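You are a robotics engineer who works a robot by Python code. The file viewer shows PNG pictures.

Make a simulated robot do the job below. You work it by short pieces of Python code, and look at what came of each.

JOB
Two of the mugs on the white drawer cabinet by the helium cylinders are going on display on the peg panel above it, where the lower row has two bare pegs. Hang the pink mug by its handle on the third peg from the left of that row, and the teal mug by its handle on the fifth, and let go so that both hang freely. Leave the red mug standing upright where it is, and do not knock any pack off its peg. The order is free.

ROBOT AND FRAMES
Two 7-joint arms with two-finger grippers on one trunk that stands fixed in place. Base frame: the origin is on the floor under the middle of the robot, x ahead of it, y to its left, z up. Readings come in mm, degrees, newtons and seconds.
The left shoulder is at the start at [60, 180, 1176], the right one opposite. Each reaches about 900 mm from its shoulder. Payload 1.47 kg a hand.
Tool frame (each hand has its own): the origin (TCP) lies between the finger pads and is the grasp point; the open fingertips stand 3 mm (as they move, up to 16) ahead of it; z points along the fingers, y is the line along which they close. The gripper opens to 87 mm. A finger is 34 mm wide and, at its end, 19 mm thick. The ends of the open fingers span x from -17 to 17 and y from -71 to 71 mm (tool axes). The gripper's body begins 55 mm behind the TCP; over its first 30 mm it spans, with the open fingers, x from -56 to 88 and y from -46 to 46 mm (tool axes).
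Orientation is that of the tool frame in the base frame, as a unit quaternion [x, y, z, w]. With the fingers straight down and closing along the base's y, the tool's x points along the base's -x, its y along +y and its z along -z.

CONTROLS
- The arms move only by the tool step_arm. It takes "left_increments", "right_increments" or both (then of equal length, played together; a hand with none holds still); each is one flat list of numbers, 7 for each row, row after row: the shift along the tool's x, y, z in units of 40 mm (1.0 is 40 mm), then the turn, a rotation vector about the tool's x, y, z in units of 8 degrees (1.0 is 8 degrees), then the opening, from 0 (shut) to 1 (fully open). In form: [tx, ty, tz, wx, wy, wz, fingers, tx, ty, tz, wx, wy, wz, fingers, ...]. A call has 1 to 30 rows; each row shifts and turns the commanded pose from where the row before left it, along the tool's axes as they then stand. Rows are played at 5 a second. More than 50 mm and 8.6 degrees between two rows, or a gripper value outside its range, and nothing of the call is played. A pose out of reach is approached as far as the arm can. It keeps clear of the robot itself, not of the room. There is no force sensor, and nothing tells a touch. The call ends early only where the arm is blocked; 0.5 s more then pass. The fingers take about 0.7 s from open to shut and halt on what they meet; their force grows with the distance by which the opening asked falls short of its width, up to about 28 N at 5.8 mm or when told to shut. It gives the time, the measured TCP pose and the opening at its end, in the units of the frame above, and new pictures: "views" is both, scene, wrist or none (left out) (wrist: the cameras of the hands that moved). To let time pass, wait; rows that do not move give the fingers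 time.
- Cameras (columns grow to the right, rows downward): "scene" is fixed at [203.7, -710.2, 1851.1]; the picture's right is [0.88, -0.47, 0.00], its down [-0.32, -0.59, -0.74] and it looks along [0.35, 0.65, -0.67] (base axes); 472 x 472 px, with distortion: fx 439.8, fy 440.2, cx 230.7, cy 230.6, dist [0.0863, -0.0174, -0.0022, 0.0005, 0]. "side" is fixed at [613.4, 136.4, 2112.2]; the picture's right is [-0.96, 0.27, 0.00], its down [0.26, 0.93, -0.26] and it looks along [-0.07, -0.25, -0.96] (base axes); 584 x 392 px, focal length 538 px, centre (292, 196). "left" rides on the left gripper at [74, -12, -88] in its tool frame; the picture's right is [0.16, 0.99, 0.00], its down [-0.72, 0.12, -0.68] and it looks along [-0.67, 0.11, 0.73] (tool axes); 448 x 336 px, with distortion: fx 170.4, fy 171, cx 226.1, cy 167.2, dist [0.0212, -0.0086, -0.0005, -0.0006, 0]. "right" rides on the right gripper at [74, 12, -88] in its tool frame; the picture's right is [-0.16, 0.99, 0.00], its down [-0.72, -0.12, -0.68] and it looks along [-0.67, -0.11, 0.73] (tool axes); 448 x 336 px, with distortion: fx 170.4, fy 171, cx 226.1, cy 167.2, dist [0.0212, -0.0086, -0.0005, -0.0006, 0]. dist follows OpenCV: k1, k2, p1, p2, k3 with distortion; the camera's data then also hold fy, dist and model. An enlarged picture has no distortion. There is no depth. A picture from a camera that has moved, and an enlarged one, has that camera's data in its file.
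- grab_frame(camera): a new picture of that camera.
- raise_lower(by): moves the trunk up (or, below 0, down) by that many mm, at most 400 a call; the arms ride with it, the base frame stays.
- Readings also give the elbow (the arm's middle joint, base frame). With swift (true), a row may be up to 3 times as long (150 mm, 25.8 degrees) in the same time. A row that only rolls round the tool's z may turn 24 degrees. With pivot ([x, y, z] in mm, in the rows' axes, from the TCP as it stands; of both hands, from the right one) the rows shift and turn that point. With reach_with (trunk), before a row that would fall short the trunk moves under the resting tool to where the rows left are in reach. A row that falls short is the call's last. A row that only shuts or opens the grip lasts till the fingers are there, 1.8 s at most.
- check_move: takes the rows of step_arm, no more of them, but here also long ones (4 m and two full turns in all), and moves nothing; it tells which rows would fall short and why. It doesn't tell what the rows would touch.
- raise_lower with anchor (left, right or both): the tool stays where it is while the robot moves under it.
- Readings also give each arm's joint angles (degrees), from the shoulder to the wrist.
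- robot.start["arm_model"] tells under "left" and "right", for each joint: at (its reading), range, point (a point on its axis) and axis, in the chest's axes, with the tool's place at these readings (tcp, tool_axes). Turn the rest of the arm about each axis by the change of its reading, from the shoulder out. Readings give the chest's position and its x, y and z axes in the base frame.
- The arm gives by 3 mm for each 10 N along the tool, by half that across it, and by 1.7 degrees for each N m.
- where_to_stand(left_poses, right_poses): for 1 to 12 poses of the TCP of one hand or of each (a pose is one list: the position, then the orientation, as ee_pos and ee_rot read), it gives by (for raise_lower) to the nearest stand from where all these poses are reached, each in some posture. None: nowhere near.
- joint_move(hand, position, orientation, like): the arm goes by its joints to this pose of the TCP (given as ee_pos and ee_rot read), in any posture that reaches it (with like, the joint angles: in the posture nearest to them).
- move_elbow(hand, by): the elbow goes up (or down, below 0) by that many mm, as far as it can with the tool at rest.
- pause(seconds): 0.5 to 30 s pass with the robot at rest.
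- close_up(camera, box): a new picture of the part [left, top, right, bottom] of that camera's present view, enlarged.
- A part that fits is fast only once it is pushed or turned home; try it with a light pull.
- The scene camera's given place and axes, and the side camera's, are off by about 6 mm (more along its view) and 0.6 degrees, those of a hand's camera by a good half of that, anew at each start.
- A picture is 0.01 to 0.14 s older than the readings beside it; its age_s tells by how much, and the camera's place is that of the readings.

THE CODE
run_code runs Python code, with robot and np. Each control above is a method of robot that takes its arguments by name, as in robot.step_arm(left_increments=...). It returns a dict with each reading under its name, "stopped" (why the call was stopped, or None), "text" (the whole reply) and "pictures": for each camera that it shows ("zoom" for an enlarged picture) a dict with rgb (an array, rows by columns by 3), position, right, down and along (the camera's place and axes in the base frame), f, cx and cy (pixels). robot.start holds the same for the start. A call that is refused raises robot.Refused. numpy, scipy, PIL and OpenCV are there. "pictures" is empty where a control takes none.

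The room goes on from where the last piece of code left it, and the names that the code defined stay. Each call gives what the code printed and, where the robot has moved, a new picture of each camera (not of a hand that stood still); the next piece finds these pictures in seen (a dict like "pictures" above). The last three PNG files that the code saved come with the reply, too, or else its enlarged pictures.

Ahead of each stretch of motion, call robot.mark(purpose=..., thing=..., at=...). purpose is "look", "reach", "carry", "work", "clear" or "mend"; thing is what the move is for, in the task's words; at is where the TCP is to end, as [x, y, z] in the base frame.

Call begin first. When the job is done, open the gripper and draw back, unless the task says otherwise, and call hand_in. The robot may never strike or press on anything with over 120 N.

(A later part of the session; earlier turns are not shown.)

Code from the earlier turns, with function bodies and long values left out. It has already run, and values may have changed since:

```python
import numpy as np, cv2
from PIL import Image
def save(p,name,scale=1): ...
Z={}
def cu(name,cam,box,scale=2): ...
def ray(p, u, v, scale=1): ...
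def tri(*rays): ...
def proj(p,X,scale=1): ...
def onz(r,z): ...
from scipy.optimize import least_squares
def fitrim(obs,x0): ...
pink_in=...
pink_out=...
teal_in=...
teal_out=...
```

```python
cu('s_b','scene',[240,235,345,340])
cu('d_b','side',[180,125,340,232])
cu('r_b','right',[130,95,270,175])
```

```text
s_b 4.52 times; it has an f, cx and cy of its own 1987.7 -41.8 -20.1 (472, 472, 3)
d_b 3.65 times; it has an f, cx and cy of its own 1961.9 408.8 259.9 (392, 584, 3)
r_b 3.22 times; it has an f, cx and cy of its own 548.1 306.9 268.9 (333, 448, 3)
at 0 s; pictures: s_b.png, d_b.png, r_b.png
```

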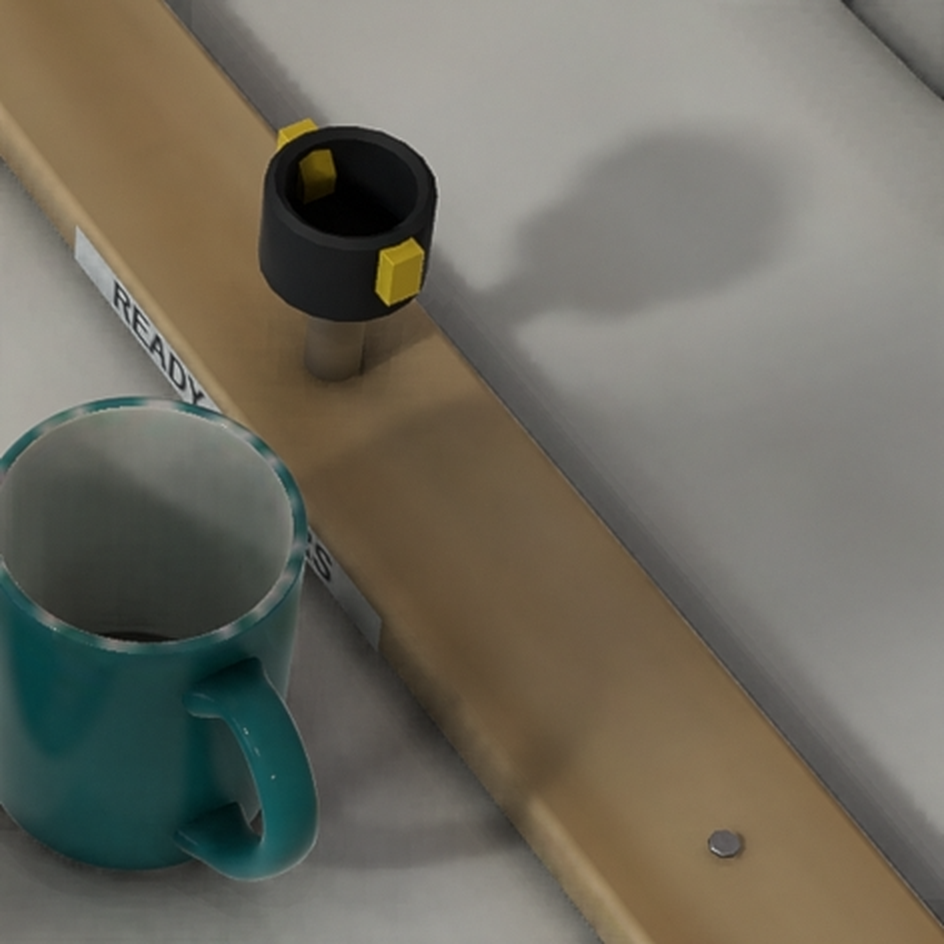

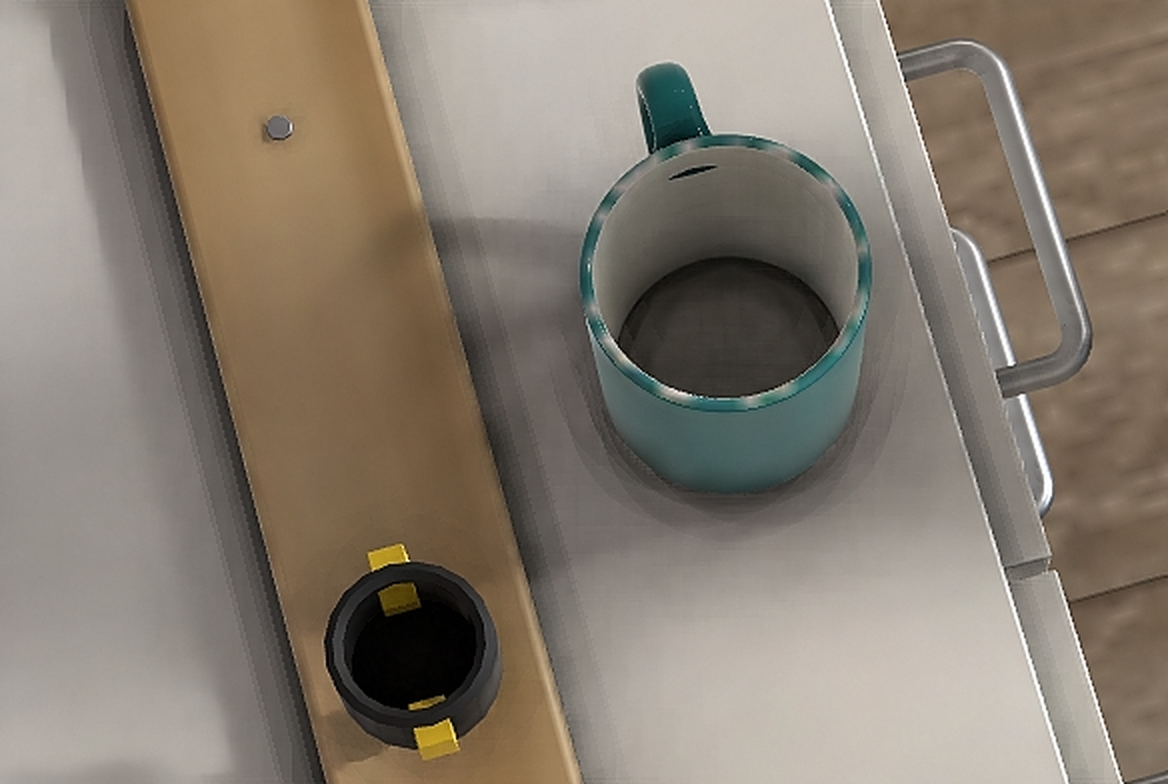

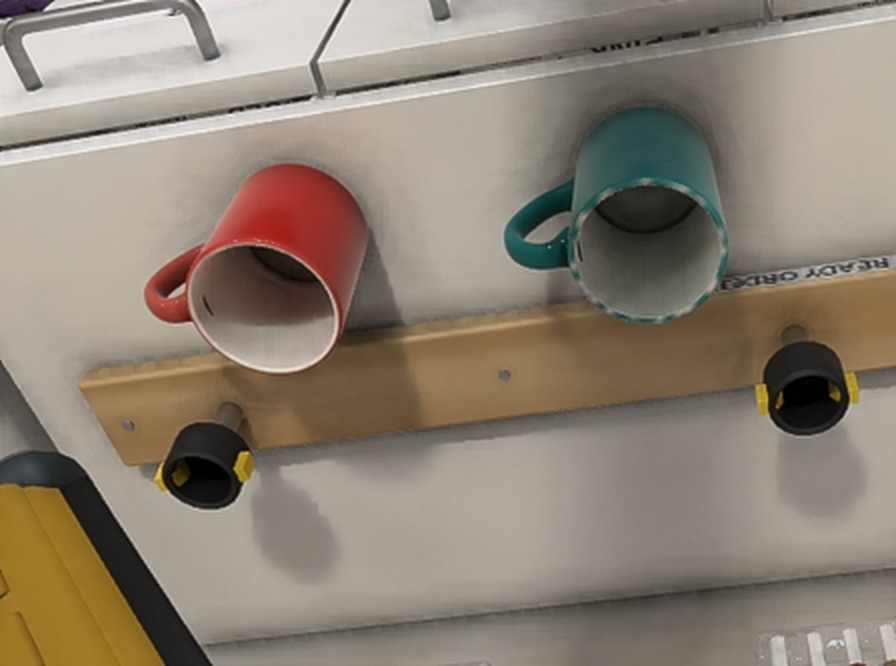

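```python
cu('s_c','scene',[345,355,450,460])
cu('d_c','side',[150,0,300,100])
cu('d_a','side',[220,285,380,392])
```

```text
s_c 4.60 times; it has an f, cx and cy of its own 2025.1 -513.5 -560.1 (472, 472, 3)
d_c 3.89 times; it has an f, cx and cy of its own 2092.7 552.9 763.1 (392, 584, 3)
d_a 3.65 times; it has an f, cx and cy of its own 1961.9 262.8 -323.4 (392, 584, 3)
at 0 s; pictures: s_c.png, d_c.png, d_a.png
```

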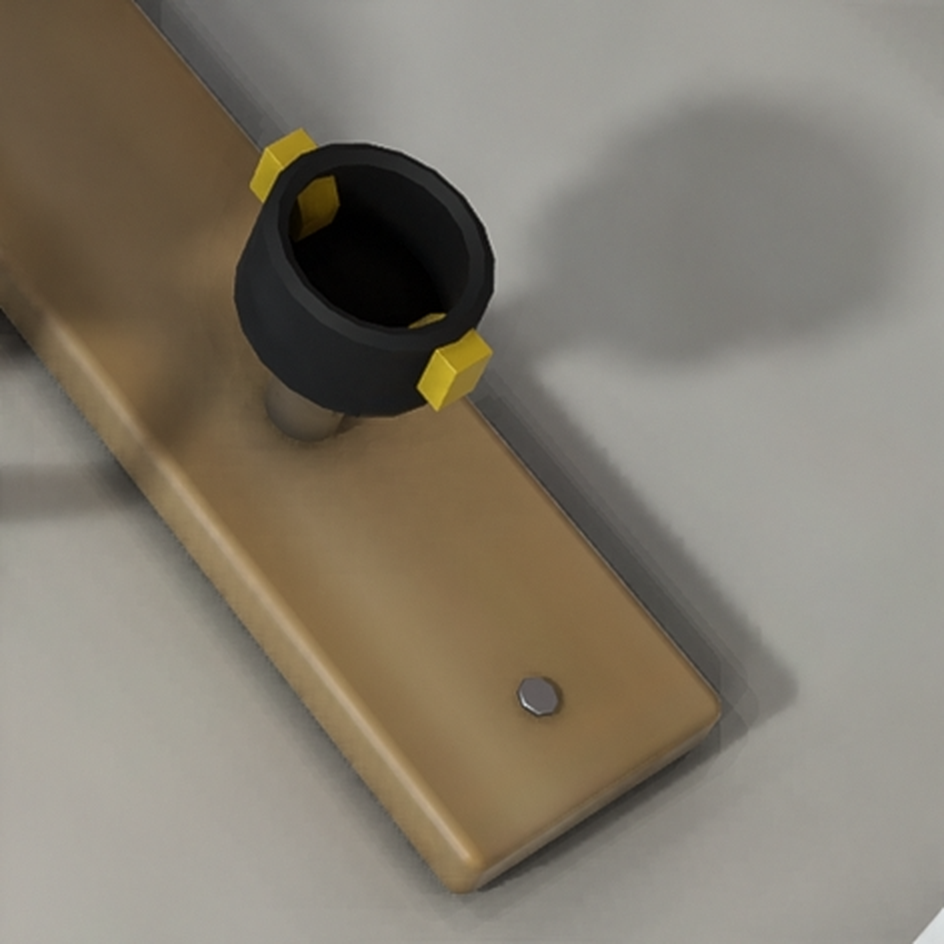

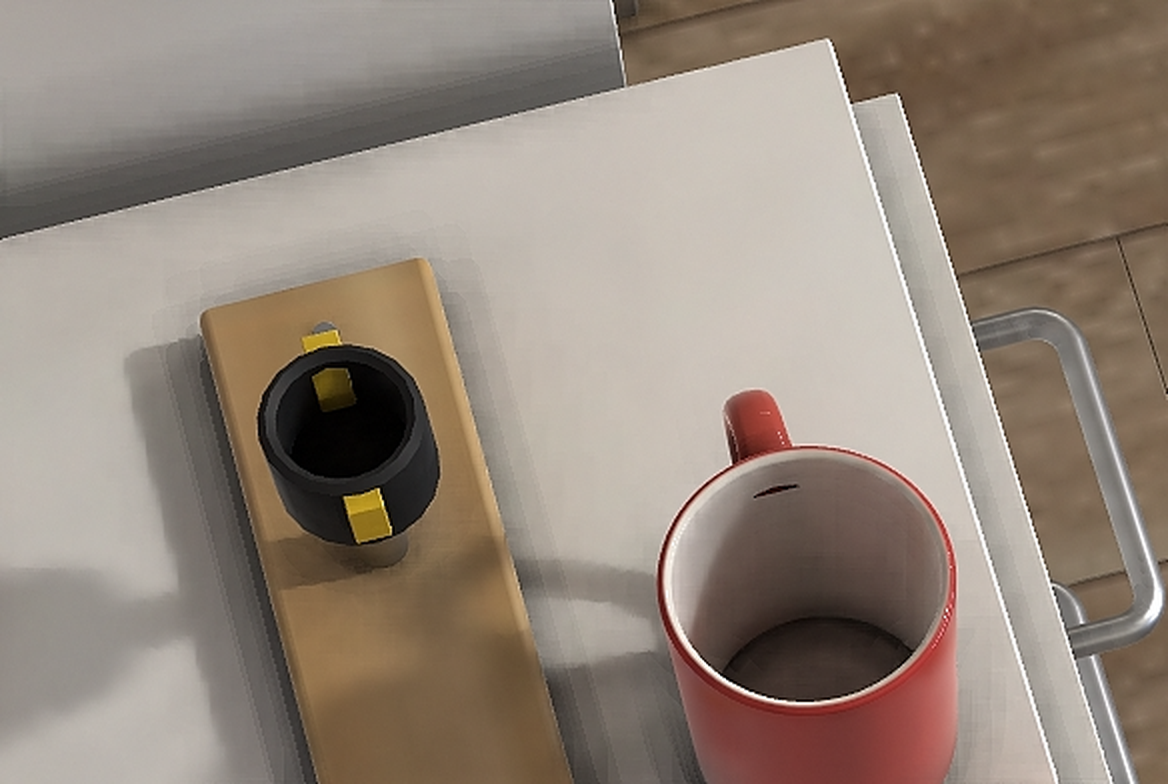

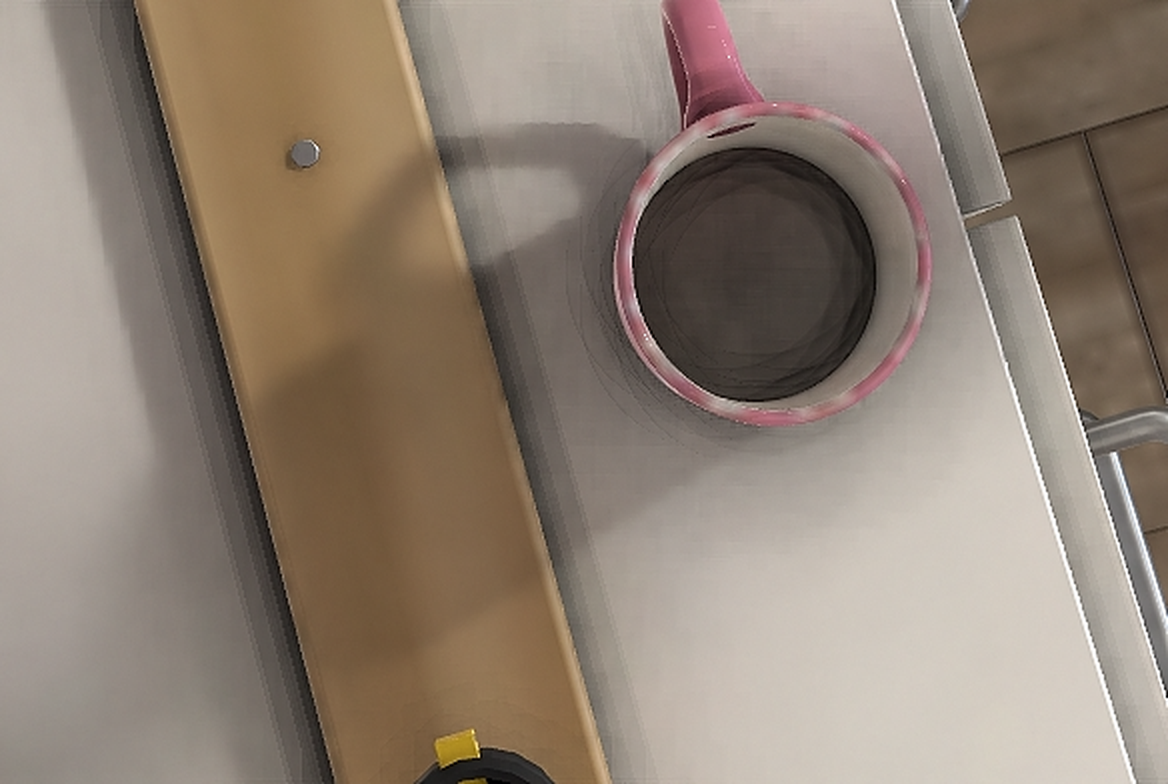

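```python
cu('l_p4','left',[0,185,120,275])
cu('s_p4','scene',[305,125,395,215])
cu('d_p4','side',[110,160,210,235])
```

```text
l_p4 3.73 times; it has an f, cx and cy of its own 635.4 837.7 -65.7 (333, 448, 3)
s_p4 5.29 times; it has an f, cx and cy of its own 2325.2 -387.7 552.5 (472, 472, 3)
d_p4 5.23 times; it has an f, cx and cy of its own 2809.3 981.9 188.2 (392, 584, 3)
at 0 s; pictures: l_p4.png, s_p4.png, d_p4.png
```

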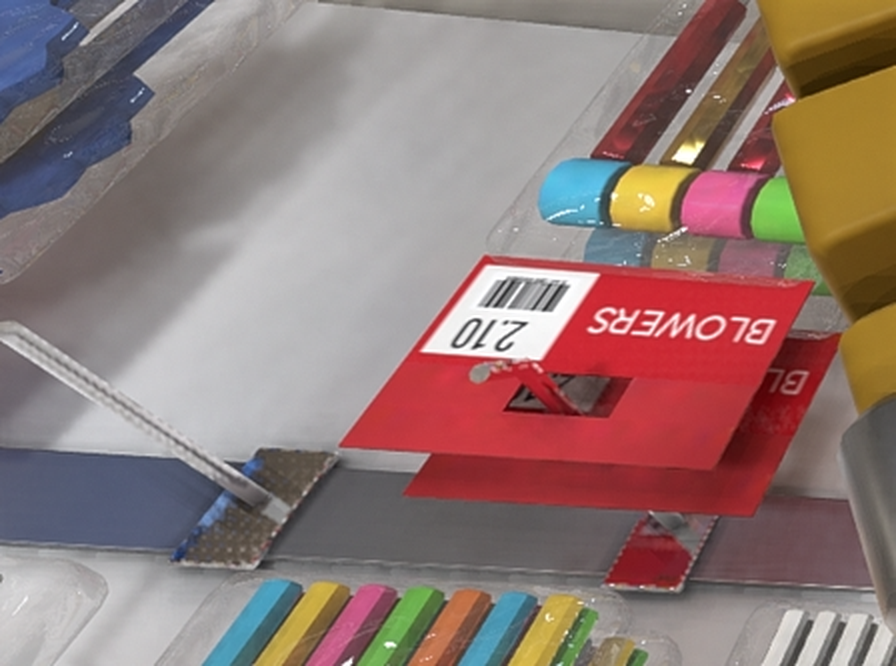

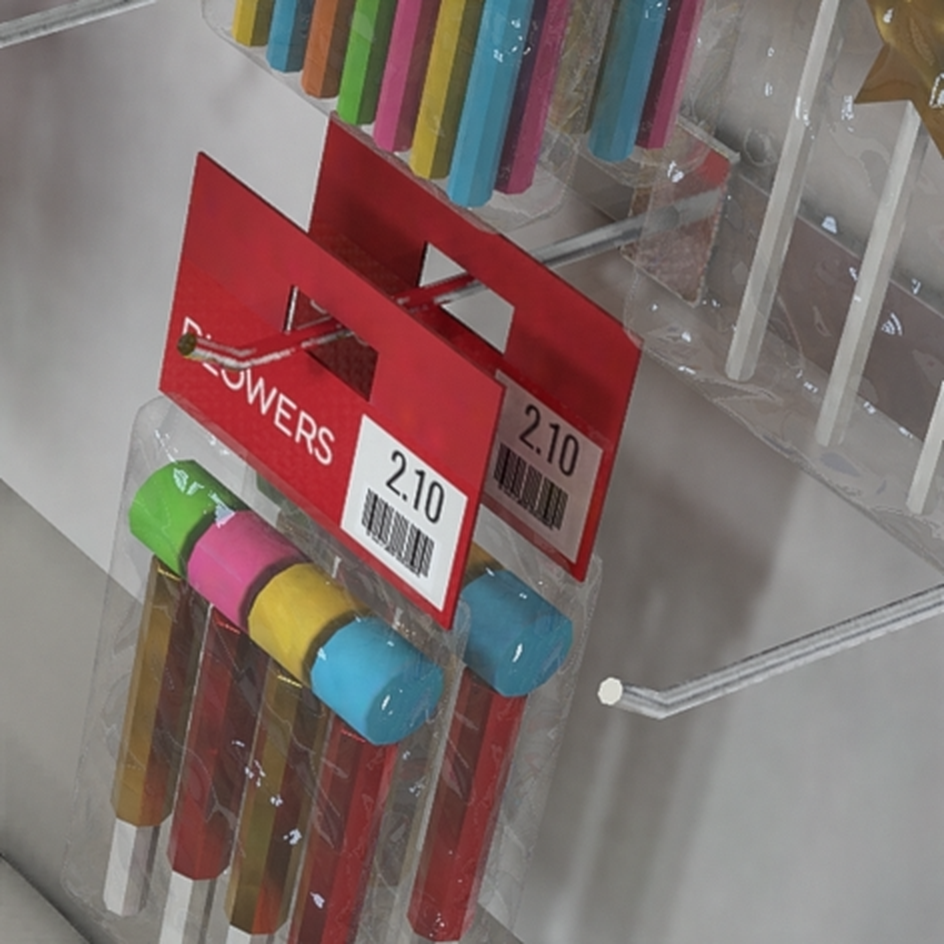

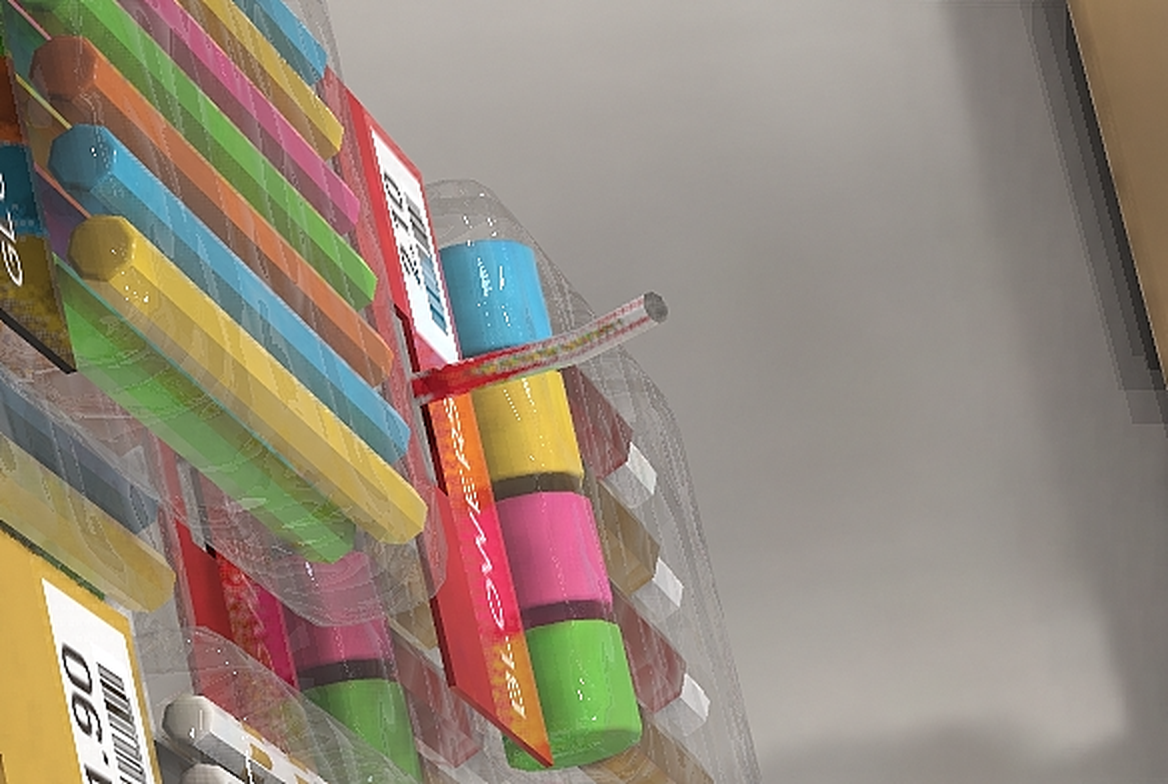

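```python
cu('s_p2','scene',[228,65,318,155])
cu('d_p2','side',[120,310,230,392])
cu('s_p6','scene',[382,190,472,280])
```

```text
s_p2 5.28 times; it has an f, cx and cy of its own 2323.1 13.9 864.6 (472, 472, 3)
d_p2 4.78 times; it has an f, cx and cy of its own 2569.5 851.3 -545.0 (392, 584, 3)
s_p6 5.31 times; it has an f, cx and cy of its own 2333.6 -786.0 212.1 (472, 472, 3)
at 0 s; pictures: s_p2.png, d_p2.png, s_p6.png
```

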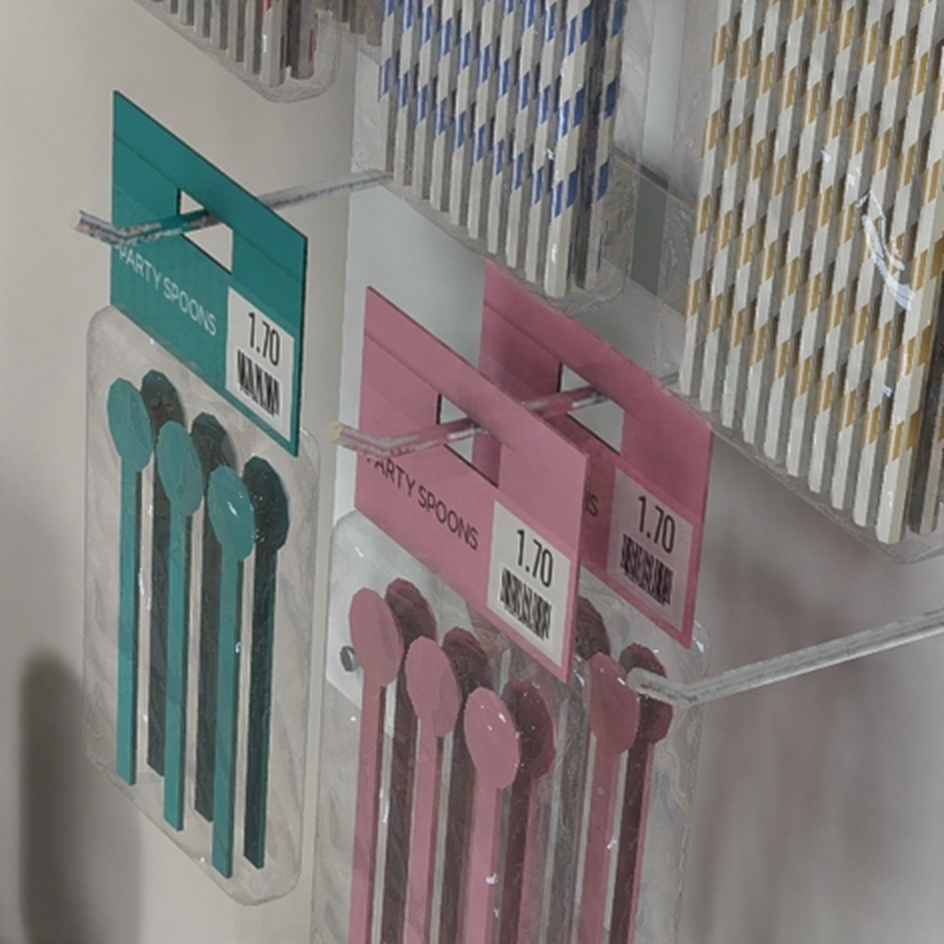

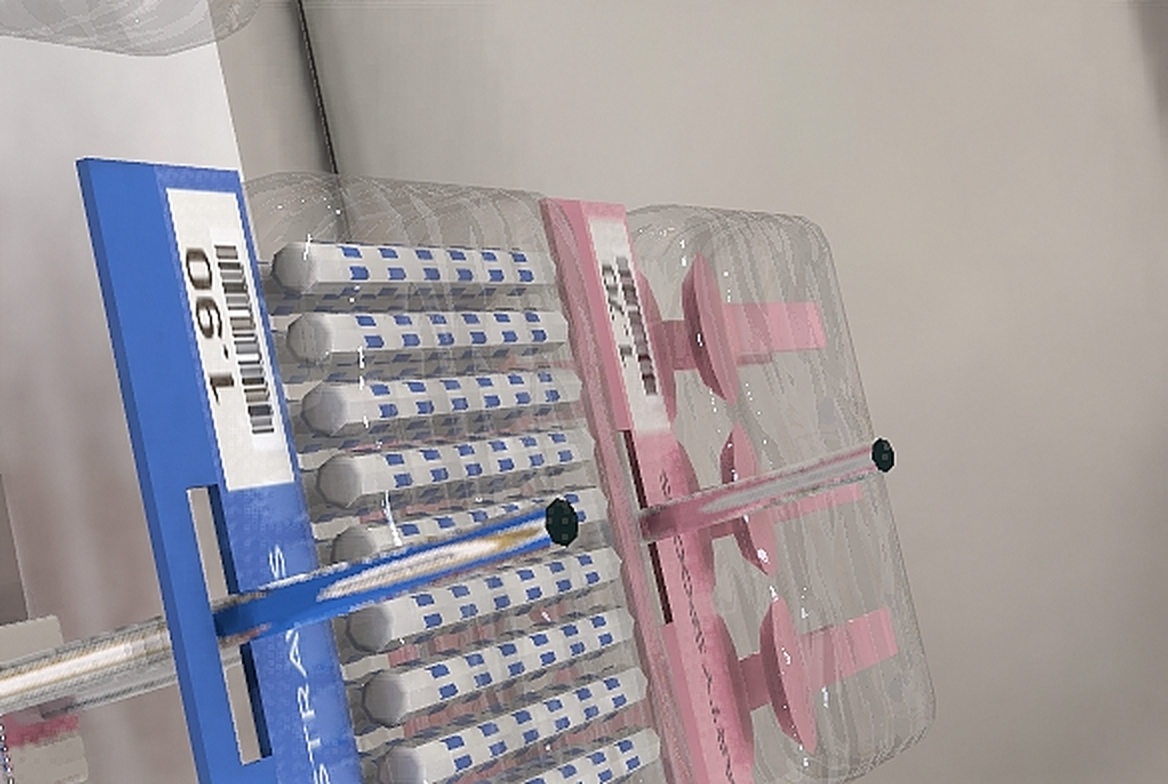

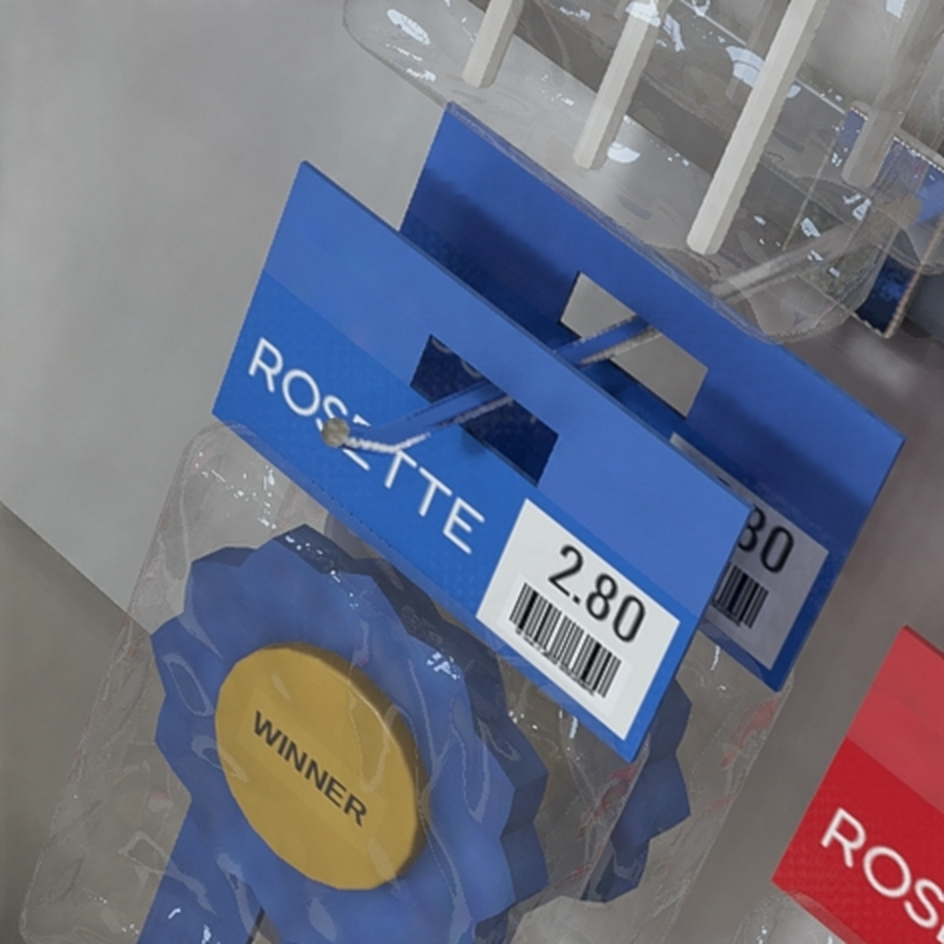

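```python
from scipy.spatial.transform import Rotation as Rot
CAMOF={'s':'scene','d':'side','l':'left','r':'right'}
POSE={}  # picture name -> (R,t) of the tool at that time for hand cams
def pose(r,h): return Rot.from_quat(r[h+'_ee_rot']).as_matrix(), np.array(r[h+'_ee_pos'],float)
def corr(p,c):
    R=np.stack([p['right'],p['down'],p['along']],1)
    q=dict(p); R2=R@Rot.from_rotvec(np.radians(c[3:6])).as_matrix()
    q['position']=np.array(p['position'])+R@c[:3]
    q['right'],q['down'],q['along']=R2.T
    return q
OBS={
'scr1':[('l_a',477,470),('s_a',578,284),('r_a',535,478),('s_pink',560,37)],
'scr2':[('l_pink',245,635),('s_a',915,697),('r_a',98,536),('d_a',305,153)],
'scr3':[('l_teal',379,658),('r_teal',213,595),('s_b',724,843),('d_b',279,127),('r_b',504,375)],
'scr4':[('s_c',538,695),('r_b',128,426),('d_c',323,331)],
'cabL':[('l_a',736,150),('s_a',78,358),('r_a',803,125)],
'drwL':[('l_a',720,88),('s_a',47,435),('r_a',773,74)],
'drw2':[('s_a',303,852),('r_a',259,161),('d_a',1017,216)],
'tip2':[('s_p2',335,433),('d_p2',883,455)],
'tip3':[('s_p3',283,472),('d_p3',909,372),('s_p2',637,681)],
'tip4':[('s_p4',187,345),('d_p4',654,307),('l_p4',479,373),('s_p3',677,799)],
'tip5':[('s_p5',163,658),('d_p5',527,535),('s_p4',610,691)],
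'red_bl':[('s_p4',160,390),('d_p4',551,766),('l_p4',813,282)],
'red_br':[('s_p4',446,627),('l_p4',486,256)],
'red_tr':[('s_p4',499,384),('l_p4',340,446)],
'red_tl':[('s_p4',199,153),('l_p4',713,470)],
'base5':[('s_p5',745,474),('l_p4',264,499)],
}
RL,tL=pose(robot.start,'left'); RR,tR=pose(robot.start,'right')
# finger screws: (picture,u,v,R,t,sign x,sign y)
GS=[('s_grip',389,491,RR,tR,1,-1),('s_grip',478,469,RR,tR,-1,-1),('d_gripR',583,236,RR,tR,-1,1),('d_gripR',712,202,RR,tR,1,1),('d_gripL',336,249,RL,tL,-1,-1),('d_gripL',455,595,RL,tL,-1,1)]
def bundle(OBS,GS,verbose=True):
    names=list(OBS); cams=['scene','side','left','right']
    X0=[tri(*[ray(Z[n],u,v,2) for n,u,v in OBS[k]])[0] for k in names]
    x0=np.concatenate([np.zeros(24),[9,42,-60]]+X0)
    sig={'scene':[4,4,7,.4,.4,.4],'side':[4,4,7,.4,.4,.4],'left':[2.5,2.5,3,.25,.25,.25],'right':[2.5,2.5,3,.25,.25,.25]}
    def res(x,det=False):
        C={c:x[6*i:6*i+6] for i,c in enumerate(cams)}; g=x[24:27]; P=dict(zip(names,x[27:].reshape(-1,3)))
        r=[C[c]/sig[c] for c in cams]; D={}
        cache={}
        def cp(n):
            if n not in cache: cache[n]=corr(Z[n],C[CAMOF[n[0]]])
            return cache[n]
        for k in names:
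            for n,u,v in OBS[k]:
                e=proj(cp(n),P[k],2)[0]-[u,v]; D[(k,n)]=e
                s=2.0 if n[0] in 'sd' else 3.0
                r.append(e/s)
        for n,u,v,R,t,sx,sy in GS:
            e=proj(cp(n),t+R@(g*[sx,sy,1]),2)[0]-[u,v]; D[('g',n,u)]=e; r.append(e/7)
        zs=np.array([P[k][2] for k in names if k.startswith('scr')]); r.append((zs-zs.mean())/0.3)
        zs=np.array([P[k][2] for k in names if k.startswith('tip')]); r.append((zs-zs.mean())/0.3)
        if det: return C,g,P,D
        return np.concatenate(r)
    s=least_squares(res,x0,loss='soft_l1'); C,g,P,D=res(s.x,True)
    if verbose:
        for c in C: print(c,np.round(C[c],2).tolist())
        print('g',g)
        for k in P: print(k,P[k])
        print({k:np.round(v).tolist() for k,v in D.items() if np.abs(v).max()>3})
    return C,P
C,P=bundle(OBS,GS)
def Q(n): return corr(Z[n],C[CAMOF[n[0]]])
def fitrim(obs,x0):
    def res(q):
        return np.array([np.hypot(*(onz(ray(Q(n),u,v,2),q[2])[:2]-q[:2]))-q[3] for n,pts in obs.items() for u,v in pts])
    s=least_squares(res,x0); return s.x,s.fun
for nm,o,x0 in (('pink in',pink_in,[500,100,1200,35]),('pink out',pink_out,[500,100,1200,35]),('teal in',teal_in,[500,-150,1200,35]),('teal out',teal_out,[500,-150,1200,35])):
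    q,f=fitrim(o,x0); print(nm,q,f)
```

```text
scene [-3.38, 0.99, -0.48, -0.57, 0.24, -0.02]
side [-3.78, 1.68, -1.49, -0.39, 0.39, 0.13]
left [-2.14, -0.16, -0.46, -0.15, -0.04, -0.11]
right [-0.97, 0.31, 0.25, -0.04, -0.04, -0.02]
g [  9.2  37.  -72.5]
scr1 [ 651.2  311.4 1018.9]
scr2 [ 651.5   60.6 1018.9]
scr3 [ 650.5 -300.2 1018.8]
scr4 [ 650.3 -551.  1018.9]
cabL [ 481.5  378.9 1000.2]
drwL [463.3 371.6 976.6]
drw2 [463.6 130.4 975.3]
tip2 [ 733.7  129.7 1338.7]
tip3 [ 733.6    4.4 1338.7]
tip4 [ 733.  -120.6 1338.7]
tip5 [ 732.8 -245.8 1338.7]
red_bl [ 771.1  -72.7 1287.3]
red_br [ 771.  -167.7 1287.5]
red_tr [ 770.6 -167.6 1345.6]
red_tl [ 771.3  -72.3 1345.1]
base5 [ 861.1 -245.8 1330.9]
{('g', 'd_gripL', 336): [-5.0, -0.0], ('g', 'd_gripL', 455): [-3.0, -0.0]}
pink in [ 541.8  124.7 1094.7   36.2] [-0.  -0.1 -0.5 -0.1  0.3 -0.2  0.1  0.1 -0.1 -0.1  0.3  0.2]
pink out [ 542.   124.9 1094.5   39.8] [ 0.2  0.1 -0.1  0.1 -0.3  0.   0.1  0.2  0.  -0.2]
teal in [ 541.5 -195.7 1094.4   36.2] [-0.3 -0.2  0.2  0.6 -0.3  0.4  0.2  0.1 -1.   0.4 -0.3 -0.   0.4 -0.1
 -0.3  0.3]
teal out [ 541.5 -195.5 1094.1   40. ] [-0.3 -0.7 -0.1 -0.4  0.2  0.2 -0.4  0.4  0.5  0.1  0.3]
at 0 s; pictures: none, as the robot has not moved
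```

```python
def onx(r,x):
    o,d=r; return o+d*(x-o[0])/d[0]
print('bend3',tri(ray(Q('s_p3'),338,492,2),ray(Q('d_p3'),828,406,2)))
print('bend5',tri(ray(Q('s_p5'),222,674,2),ray(Q('d_p5'),447,579,2)))
print('wands bottom',onx(ray(Q('s_p5'),400,412,2),771),onx(ray(Q('s_p5'),560,535,2),771))
print('straws bottom',onx(ray(Q('s_p3'),560,338,2),771),onx(ray(Q('s_p3'),450,268,2),771))
print('pink pack',onx(ray(Q('s_p2'),368,287,2),771),onx(ray(Q('s_p2'),587,455,2),771))
print('ros pack',onx(ray(Q('s_p6'),304,162,2),771),onx(ray(Q('s_p6'),752,508,2),771))
cu('r_pink','right',[303,78,363,123])
# handle silhouettes
H={'pink':{'c':np.array([542,124.8]),'outer':{'l_pink':[(163,295),(180,340),(230,372),(185,245),(250,222)],'s_pink':[(640,660),(600,520),(628,590),(585,740),(620,715)],'d_pink':[(470,78),(436,105),(512,92),(530,150)]},
           'inner':{'l_pink':[(222,298),(260,283),(260,309)],'s_pink':[(578,660),(563,600),(545,550),(570,700)]}},
   'teal':{'c':np.array([541.5,-195.6]),'outer':{'r_teal':[(213,355),(230,395),(280,412),(240,308),(290,273)],'s_teal':[(698,715),(680,625),(655,570),(610,800),(665,783),(560,780)],'d_teal':[(487,66),(450,95),(522,80),(535,120)],'l_teal':[(128,322),(150,367),(155,288)]},
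           'inner':{'r_teal':[(248,358),(290,323),(280,366)],'s_teal':[(625,720),(610,655),(585,605),(622,750)]}}}
def hcurve(c,q,n=80):
    yaw,r0,a,zc,b,w=q[:6]
    t=np.linspace(-np.pi/2,np.pi/2,n)
    r=r0+a*np.cos(t); z=zc+b*np.sin(t)
    d=np.array([np.sin(np.radians(yaw)),-np.cos(np.radians(yaw))])
    return np.c_[c[0]+r*d[0],c[1]+r*d[1],z]
HQ={}
for m,h in H.items():
    def res(q):
        cv=hcurve(h['c'],q,300); r=[]
        for k in ('outer','inner'):
            for n,pts in h[k].items():
                for u,v in pts:
                    o,d=ray(Q(n),u,v,2); w=cv-o; dist=np.linalg.norm(w-np.outer(w@d,d),axis=1).min()
                    r.append(dist-q[5])
        r.append((q[1]-38)*0.2)
        return np.array(r)
    s=least_squares(res,[0,38,30,1050,28,6]); HQ[m]=s.x; print(m,s.x,s.fun)
def overlay(n,curves,name,scale=2,p=None):
    p=p or Q(n)
    im=np.array(Image.fromarray(p['rgb']).resize((p['rgb'].shape[1]*scale,p['rgb'].shape[0]*scale),Image.LANCZOS)).copy()
    for cv in curves:
        for u,v in proj(p,cv,scale):
            if abs(u)<5000 and abs(v)<5000: cv2.circle(im,(int(round(u)),int(round(v))),1,(255,255,0),-1)
    Image.fromarray(im).save(name)
def circ(c,z,r,n=60):
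    t=np.linspace(0,2*np.pi,n); return np.c_[c[0]+r*np.cos(t),c[1]+r*np.sin(t),np.full(n,z)]
overlay('r_pink',[hcurve(H['pink']['c'],HQ['pink']),circ(H['pink']['c'],1094.5,40),circ(H['pink']['c'],1000,40)],'o1.png')
overlay('s_teal',[hcurve(H['teal']['c'],HQ['teal']),circ(H['teal']['c'],1094.5,40),circ(H['teal']['c'],1000,40)],'o2.png')
```

```text
bend3 (array([ 746.7,    4.2, 1330.9]), array([0.5, 0.5]))
bend5 (array([ 747.7, -245.9, 1330.1]), array([0.3, 0.3]))
wands bottom [ 771.  -246.3 1373.7] [ 771.  -281.7 1373. ]
straws bottom [ 771.   -26.2 1372.3] [ 771.     8.5 1370.1]
pink pack [ 771.   177.2 1345.9] [ 771.    81.9 1346. ]
ros pack [ 771.  -323.2 1345. ] [ 771.  -419.  1344.9]
r_pink 7.46 times; it has an f, cx and cy of its own 1271.9 -567.5 658.1 (333, 448, 3)
pink [  -0.5   31.6   38.4 1053.5   36.8    6.4] [ 0.   0.8 -0.1 -0.  -0.6  1.3  0.1  1.2 -1.6 -1.7 -0.1  1.   1.  -0.5
 -0.6  1.   1.9 -0.3  0.4  0.8 -4.  -1.3]
teal [  -0.4   36.7   33.9 1053.6   33.9    6.3] [-0.8  0.4 -0.1 -1.1  1.1  1.2  1.1  0.3 -1.3 -1.9  0.8 -0.1  1.1  1.1
  0.2 -0.3 -0.7  0.5 -1.3  0.4  0.6 -0.5  0.   1.2 -1.8 -0.3]
at 0 s; pictures: r_pink.png, o1.png, o2.png
```

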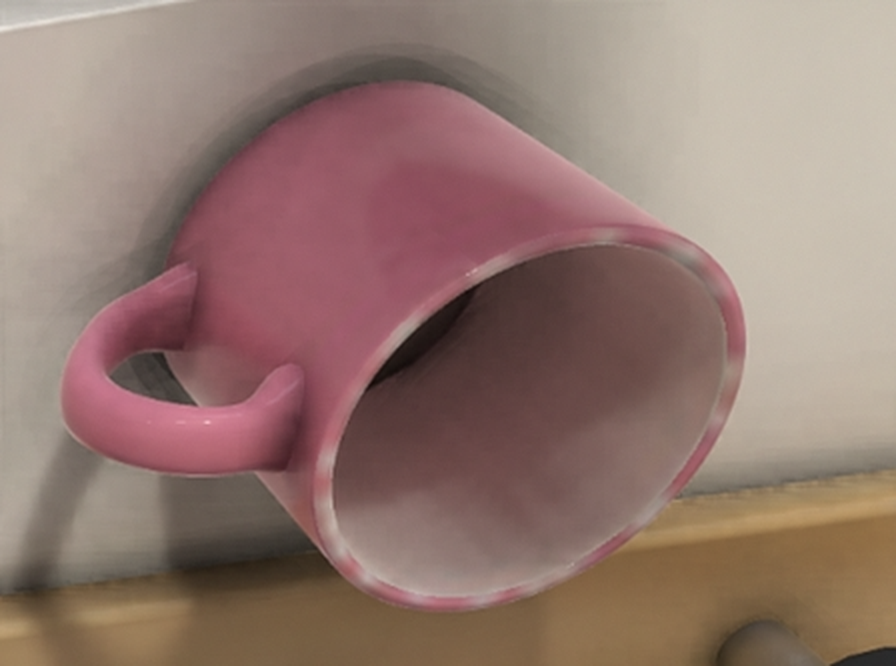

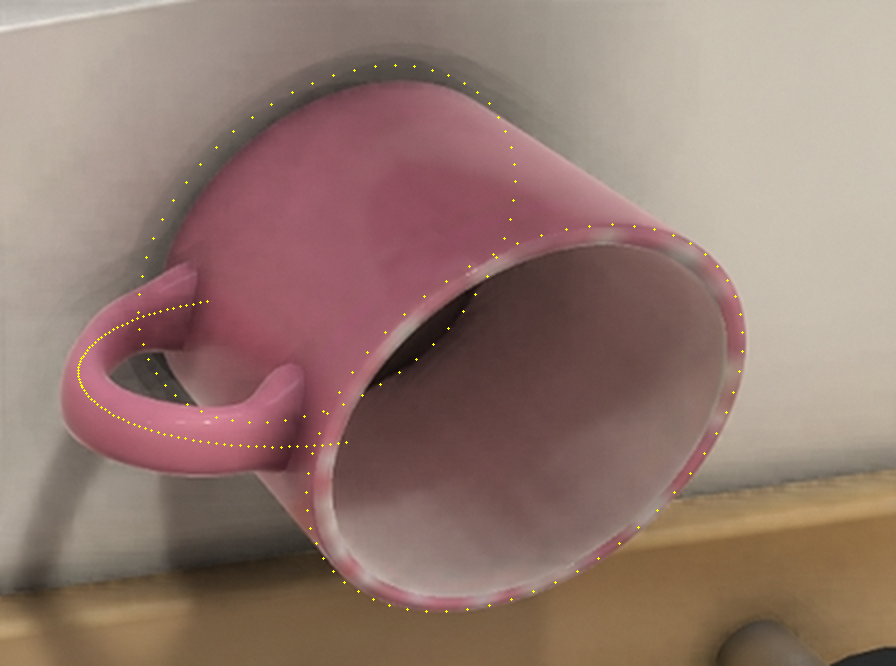

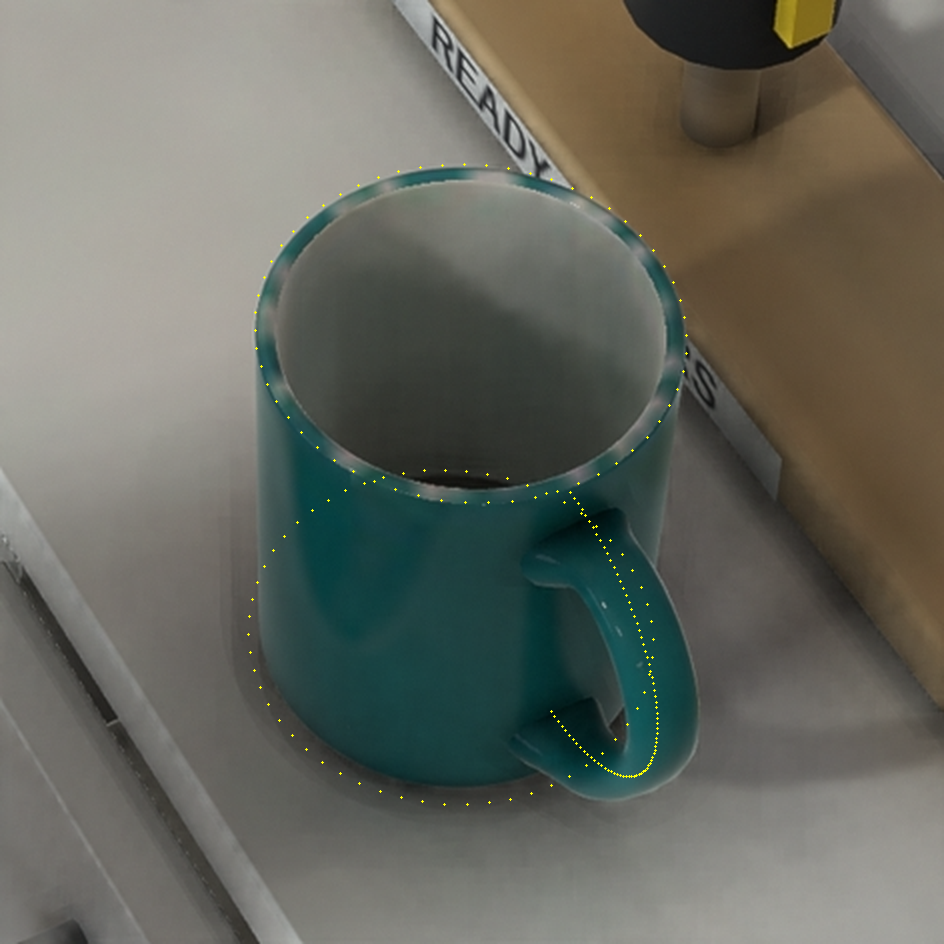

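```python
from scipy.interpolate import CubicSpline
for n,c,pts in (('r_pink',H['pink']['c'],[(290,422),(250,436),(200,440),(130,430),(92,402),(88,372),(110,340),(150,318),(188,306)]),('s_teal',H['teal']['c'],[(575,538),(610,575),(640,625),(658,680),(660,730),(640,770),(600,768),(560,728)]),('s_pink',H['pink']['c'],[(540,502),(575,525),(598,580),(608,650),(600,705),(575,722),(545,698)])):
    print(n,[ (round(c[1]-X[1],1),round(X[2]-1000,1)) for X in [onx(ray(Q(n),u,v,2),c[0]-0.4) for u,v in pts]])
H['pink']['outer']['r_pink']=[(61,400),(75,437),(130,467),(200,475),(75,342),(110,303),(150,282)]
H['pink']['inner']['r_pink']=[(108,375),(130,356),(160,351),(140,394),(200,405),(235,404)]
def hpts(q,n=60):
    # polar about (r=40,z=50)
    ang=np.radians([-92,-60,-30,0,30,60,92]); cs=CubicSpline(ang,q[:7])
    t=np.linspace(ang[0],ang[-1],n); rho=cs(t)
    return np.c_[40+rho*np.cos(t),50+rho*np.sin(t)]
def hworld(c,yaw,rz):
    d=np.array([np.sin(np.radians(yaw)),-np.cos(np.radians(yaw))])
    return np.c_[c[0]+rz[:,0]*d[0],c[1]+rz[:,0]*d[1],1000+rz[:,1]]
def res(q):
    rz=hpts(q,250); r=[]
    for i,(m,h) in enumerate(H.items()):
        cv=hworld(h['c'],q[9+i],rz)
        S=np.array([q[8]/q[7],1,1])
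        for k in ('outer','inner'):
            for n,pts in h[k].items():
                for u,v in pts:
                    o,d=ray(Q(n),u,v,2); w=(cv-o)*S; d=d*S; d/=np.linalg.norm(d)
                    r.append(np.linalg.norm(w-np.outer(w@d,d),axis=1).min()-q[8])
    return np.array(r)
s=least_squares(res,[28,28,29,30,32,31,28,7,5,0,0],loss='soft_l1'); hq=s.x; print(hq,s.fun)
HRZ=hpts(hq); print(HRZ[::5])
import matplotlib
```

```text
r_pink [(np.float64(38.0), np.float64(78.7)), (np.float64(47.2), np.float64(82.2)), (np.float64(56.6), np.float64(80.7)), (np.float64(67.4), np.float64(71.9)), (np.float64(70.0), np.float64(56.8)), (np.float64(66.1), np.float64(42.6)), (np.float64(56.7), np.float64(28.8)), (np.float64(45.4), np.float64(20.9)), (np.float64(36.1), np.float64(17.8))]
s_teal [(np.float64(39.7), np.float64(77.6)), (np.float64(51.5), np.float64(80.5)), (np.float64(62.0), np.float64(78.1)), (np.float64(69.1), np.float64(70.1)), (np.float64(71.3), np.float64(57.6)), (np.float64(66.7), np.float64(39.1)), (np.float64(54.4), np.float64(23.9)), (np.float64(40.4), np.float64(19.1))]
s_pink [(np.float64(37.9), np.float64(77.0)), (np.float64(56.5), np.float64(85.0)), (np.float64(67.5), np.float64(77.4)), (np.float64(71.1), np.float64(59.3)), (np.float64(65.3), np.float64(37.4)), (np.float64(50.7), np.float64(19.6)), (np.float64(34.1), np.float64(13.0))]
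[25.3 33.4 32.5 33.4 39.  35.3 29.  14.5  0.1 -0.2  3.3] [-0.1 -0.  -0.   0.  -0.   0.   0.   0.  -0.1 -0.   0.1 -0.  -0.   0.
 -0.  -0.  -0.  -0.  -0.1 -0.  -0.   0.   0.   0.   0.1  0.  -0.  -0.
 -0.   0.   0.   0.   0.   0.  -0.  -0.   0.   0.   0.  -0.1 -0.   0.
 -0.   0.1 -0.  -0.  -0.   0.  -0.  -0.  -0.   0.  -0.  -0.   0.   0.
  0.   0.1  0. ]
[[39.1 24.8]
 [47.3 19.8]
 [56.3 20.9]
 [63.5 26.3]
 [68.3 33.9]
 [71.3 42.2]
 [73.7 50.9]
 [75.4 60.9]
 [72.9 71.1]
 [65.1 78.2]
 [55.1 80.9]
 [45.6 80.2]]
Traceback (most recent call last):
  File "code15", line 28, in <module>
    import matplotlib
ModuleNotFoundError: No module named 'matplotlib'
at 0 s; pictures: none, as the robot has not moved
```

```python
from scipy.spatial.transform import Slerp, RotationSpline
from scipy.interpolate import PchipInterpolator
cl=np.array([(39,78.3),(48,81.5),(57,81),(64,76.5),(69,69),(70.5,58),(66.5,41),(56,27),(46,20.5),(39,18.5)],float)
sl=np.r_[0,np.cumsum(np.linalg.norm(np.diff(cl,axis=0),axis=1))]
HRZ=CubicSpline(sl,cl)(np.linspace(0,sl[-1],70))
# mug frame: x = handle direction, z = axis (0 at the bottom), y = z cross x
HAND3=np.c_[HRZ[:,0],np.zeros(len(HRZ)),HRZ[:,1]]
def ring(z,r,n=48):
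    t=np.linspace(0,2*np.pi,n); return np.c_[r*np.cos(t),r*np.sin(t),np.full(n,z)]
def RX(a): return Rot.from_euler('x',a,degrees=True).as_matrix()
def RY(a): return Rot.from_euler('y',a,degrees=True).as_matrix()
def RZ(a): return Rot.from_euler('z',a,degrees=True).as_matrix()
M0=RZ(-90)
Rg=np.array([[0,-1,0],[-1,0,0],[0,0,-1]],float).T   # tool x=-Y, y=-X, z=-Z
print(Rg,np.linalg.det(Rg))
pg_pink=np.array([542-36,124.8,1079.5]); pg_teal=np.array([541.5-36,-195.6,1079.5])
Rtm=Rg.T@M0; ttm=Rg.T@(np.array([542,124.8,1000])-pg_pink)   # mug in tool frame
def toolfor(Rm,pt_m,pt_w,Rtm=Rtm,ttm=ttm):
    R=Rm@Rtm.T; om=pt_w-Rm@pt_m; return R, om-R@ttm
Mh=RZ(30)@RX(-68)@M0
def peg(y,z=0):
    a=np.array([733.2,y,1338.7+z]); b=np.array([747.2,y,1330.5+z]); c=np.array([861,y,1330.8+z])
    return np.r_[np.linspace(a,b,10),np.linspace(b,c,60)]
def mugclear(Rm,om,pts):
    q=(pts-om)@Rm
    r=np.hypot(q[:,0],q[:,1]); dz=np.maximum(np.maximum(-q[:,2],q[:,2]-95),0); db=np.hypot(np.maximum(r-40,0),dz)
    d=q[:,None,:]-HAND3[None]; d[...,1]=np.maximum(np.abs(d[...,1])-2.5,0)
    dh=np.linalg.norm(d,axis=2).min(1)-4.7
    return min(db.min(),dh.min())-3
for x in (715,725,730,735,740,745,750,755,765):
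    best=max((mugclear(Mh,np.array([x,dy,z])-Mh@[53,0,60],peg(0)),dy,z) for dy in np.arange(-8,8.1,1) for z in np.arange(1324,1346,1.))
    print(x,np.round(best,1))
AM=robot.start['arm_model']
def fk(h,q,chest=None):
    m=AM[h]; chest=np.array(robot.start['chest position'] if chest is None else chest)
    R=np.eye(3); t=np.zeros(3); pts=[]
    for i in range(7):
        p=np.array(m['point'][i]); pts.append(R@p+t+chest)
        Ri=Rot.from_rotvec(np.array(m['axis'][i])*np.radians(q[i]-m['at'][i])).as_matrix()
        t=R@(p-Ri@p)+t; R=R@Ri
    return R@np.array(m['tool_axes']).T, R@np.array(m['tcp'])+t+chest, np.array(pts)
def ik(h,R,p,q0):
    rg=np.array(AM[h]['range'])
    def res(q):
        R2,p2,_=fk(h,q); return np.r_[p2-p,200*Rot.from_matrix(R.T@R2).as_rotvec(),0.01*(q-q0)]
    s=least_squares(res,np.clip(q0,rg[:,0]+.1,rg[:,1]-.1),bounds=(rg[:,0],rg[:,1])); return s.x,np.linalg.norm(s.fun[:6])
q=np.array(robot.start['left_joint angles'])
for nm,(R,p) in (('grasp pink',(Rg,pg_pink)),('peg3',toolfor(Mh,np.array([62,0,66.5]),np.array([765,4.4,1330.5]))),('grasp teal',(Rg,pg_teal)),('peg5',toolfor(Mh,np.array([62,0,66.5]),np.array([765,-245.8,1330.5])))):
    q,e=ik('left',R,p,q); print(nm,p,q,round(e,1),fk('left',q)[2][[3,5]])
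    print(robot.where_to_stand(left_poses=[list(p)+list(Rot.from_matrix(R).as_quat())])['text'])
```

```text
[[ 0. -1.  0.]
 [-1.  0.  0.]
 [ 0.  0. -1.]] 1.0
715 [  15.2   -8.  1337. ]
725 [  10.7   -8.  1337. ]
730 [   8.7   -4.  1337. ]
735 [   7.8    2.  1337. ]
740 [   8.    6. 1336.]
745 [   8.5    4.  1334. ]
750 [   8.8    2.  1332. ]
755 [   8.6    1.  1331. ]
765 [   8.8   -1.  1330. ]
grasp pink [ 506.   124.8 1079.5] [-30.5  30.5 -24.9 111.2 -10.8  44.2 106.4] 0.0 [[ 253.9  191.8 1487. ]
 [ 506.   124.8 1271.9]]
by: 0.0
peg3 [ 716.2   17.  1277.9] [ 0.7 37.5 12.  77.9 49.6 37.5 87.2] 0.0 [[ 312.1  266.5 1428. ]
 [ 627.   171.4 1350. ]]
by: 0.0
grasp teal [ 505.5 -195.6 1079.5] [-54.7  58.5 -22.9  78.7   4.8  58.4 127. ] 0.0 [[ 263.1   -9.2 1416. ]
 [ 505.5 -195.6 1271.9]]
by: 0.0
peg5 [ 716.2 -233.2 1277.9] [-22.7  55.4  11.5  59.3  33.4  22.7 113. ] 0.0 [[ 354.3  117.7 1386.5]
 [ 627.   -78.8 1350. ]]
by: 0.0
at 0 s; pictures: scene, side
```

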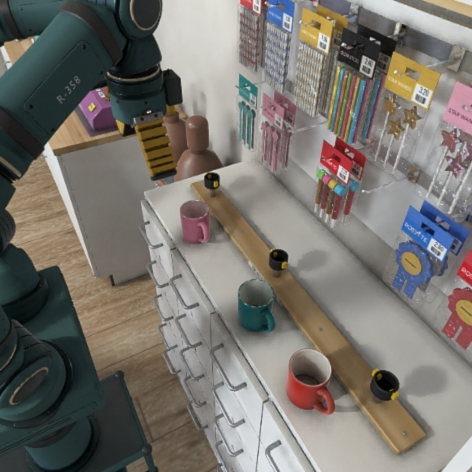

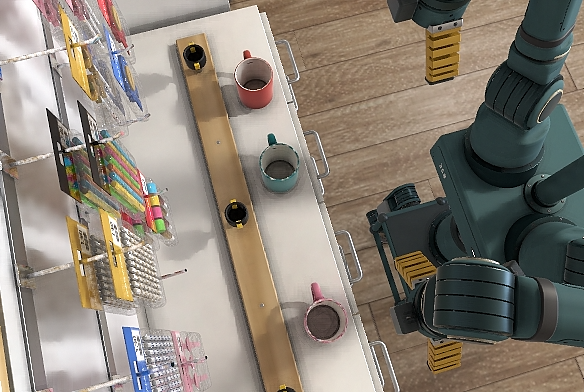

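```python
CMD={'R':np.array([[-1,0,0],[0,1,0],[0,0,-1]],float),'p':np.array([441.0,152.2,1401.8]),'g':1.0}
def plan(wps,vmax=42,wmax=7.5,nmin=2,start=None):
    """wps: list of (R,p,grip); one flowing path, eased at both ends. Returns rows and poses."""
    st=start or CMD
    Rs=[st['R']]+[w[0] for w in wps]; ps=np.array([st['p']]+[w[1] for w in wps],float); gs=[st['g']]+[w[2] for w in wps]
    rot=Rot.from_matrix(np.array(Rs))
    seg=[max(np.linalg.norm(ps[i+1]-ps[i])/vmax,np.degrees((rot[i].inv()*rot[i+1]).magnitude())/wmax,1e-3) for i in range(len(wps))]
    s=np.r_[0,np.cumsum(seg)]
    fp=PchipInterpolator(s,ps); rv=(rot*rot[0].inv()).as_rotvec(); fr=PchipInterpolator(s,rv); fg=PchipInterpolator(s,gs)
    for n in range(max(nmin,int(np.ceil(s[-1]))),80):
        k=np.arange(n)+0.5; v=np.minimum(1,np.minimum(k,n-k)/2.2); u=np.r_[0,np.cumsum(v)]/v.sum()*s[-1]
        P_=fp(u); R_=(Rot.from_rotvec(fr(u))*rot[0]).as_matrix(); G_=np.clip(fg(u),0,1)
        rows=[]
        for i in range(n):
            t=R_[i].T@(P_[i+1]-P_[i]); w=np.degrees(Rot.from_matrix(R_[i].T@R_[i+1]).as_rotvec())
            rows.append(np.r_[t/40,w/8,G_[i+1]])
        rows=np.array(rows)
        if np.linalg.norm(rows[:,:3],axis=1).max()*40<=vmax*1.05 and np.linalg.norm(rows[:,3:6],axis=1).max()*8<=wmax*1.05: break
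    return rows,list(zip(R_[1:],P_[1:],G_[1:]))
LOG=[]
def go(wps,extra=0,**kw):
    rows,ps=plan(wps,**kw)
    if extra: rows=np.r_[rows,np.tile(np.r_[np.zeros(6),rows[-1,6]],(extra,1))]
    r=robot.step_arm(left_increments=[float(x) for x in rows.ravel()])
    CMD['R'],CMD['p'],CMD['g']=ps[-1]; report(r,len(rows)); return r
def report(r,n=0):
    global last; last=r; LOG.append(r)
    R,p=pose(r,'left')
    print('rows',n,'stopped',r['stopped'],'clock',r['clock'],'pos',p,'err',p-CMD['p'],'rot err',np.degrees(Rot.from_matrix(R@CMD['R'].T).as_rotvec()),'open',r['left_opening'])
    print('joints',r['left_joint angles'],'elbow',r['left_elbow'],'chest',r['chest position'])
def check(wps,**kw):
    rows,ps=plan(wps,**kw); print(len(rows),robot.check_move(left_increments=[float(x) for x in rows.ravel()])['text']); return ps
w=[(Rg,pg_pink+[0,0,55],0.4)]
check(w)
robot.mark(purpose='reach',thing='pink mug',at=[float(x) for x in pg_pink])
r=go(w)
```

```text
14 every row is in reach
rows 14 stopped None clock 3.2 pos [ 503.6  124.7 1135.2] err [-2.4 -0.1  0.7] rot err [-0.3  0.2  0.2] open 37.4
joints [-20.3, 23.7, -9.0, 108.1, -19.5, 54.4, 114.3] elbow [229.4, 232.6, 1495.3] chest [31.6, -0.2, 1175.9]
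at 3 s; pictures: scene, left, side
```

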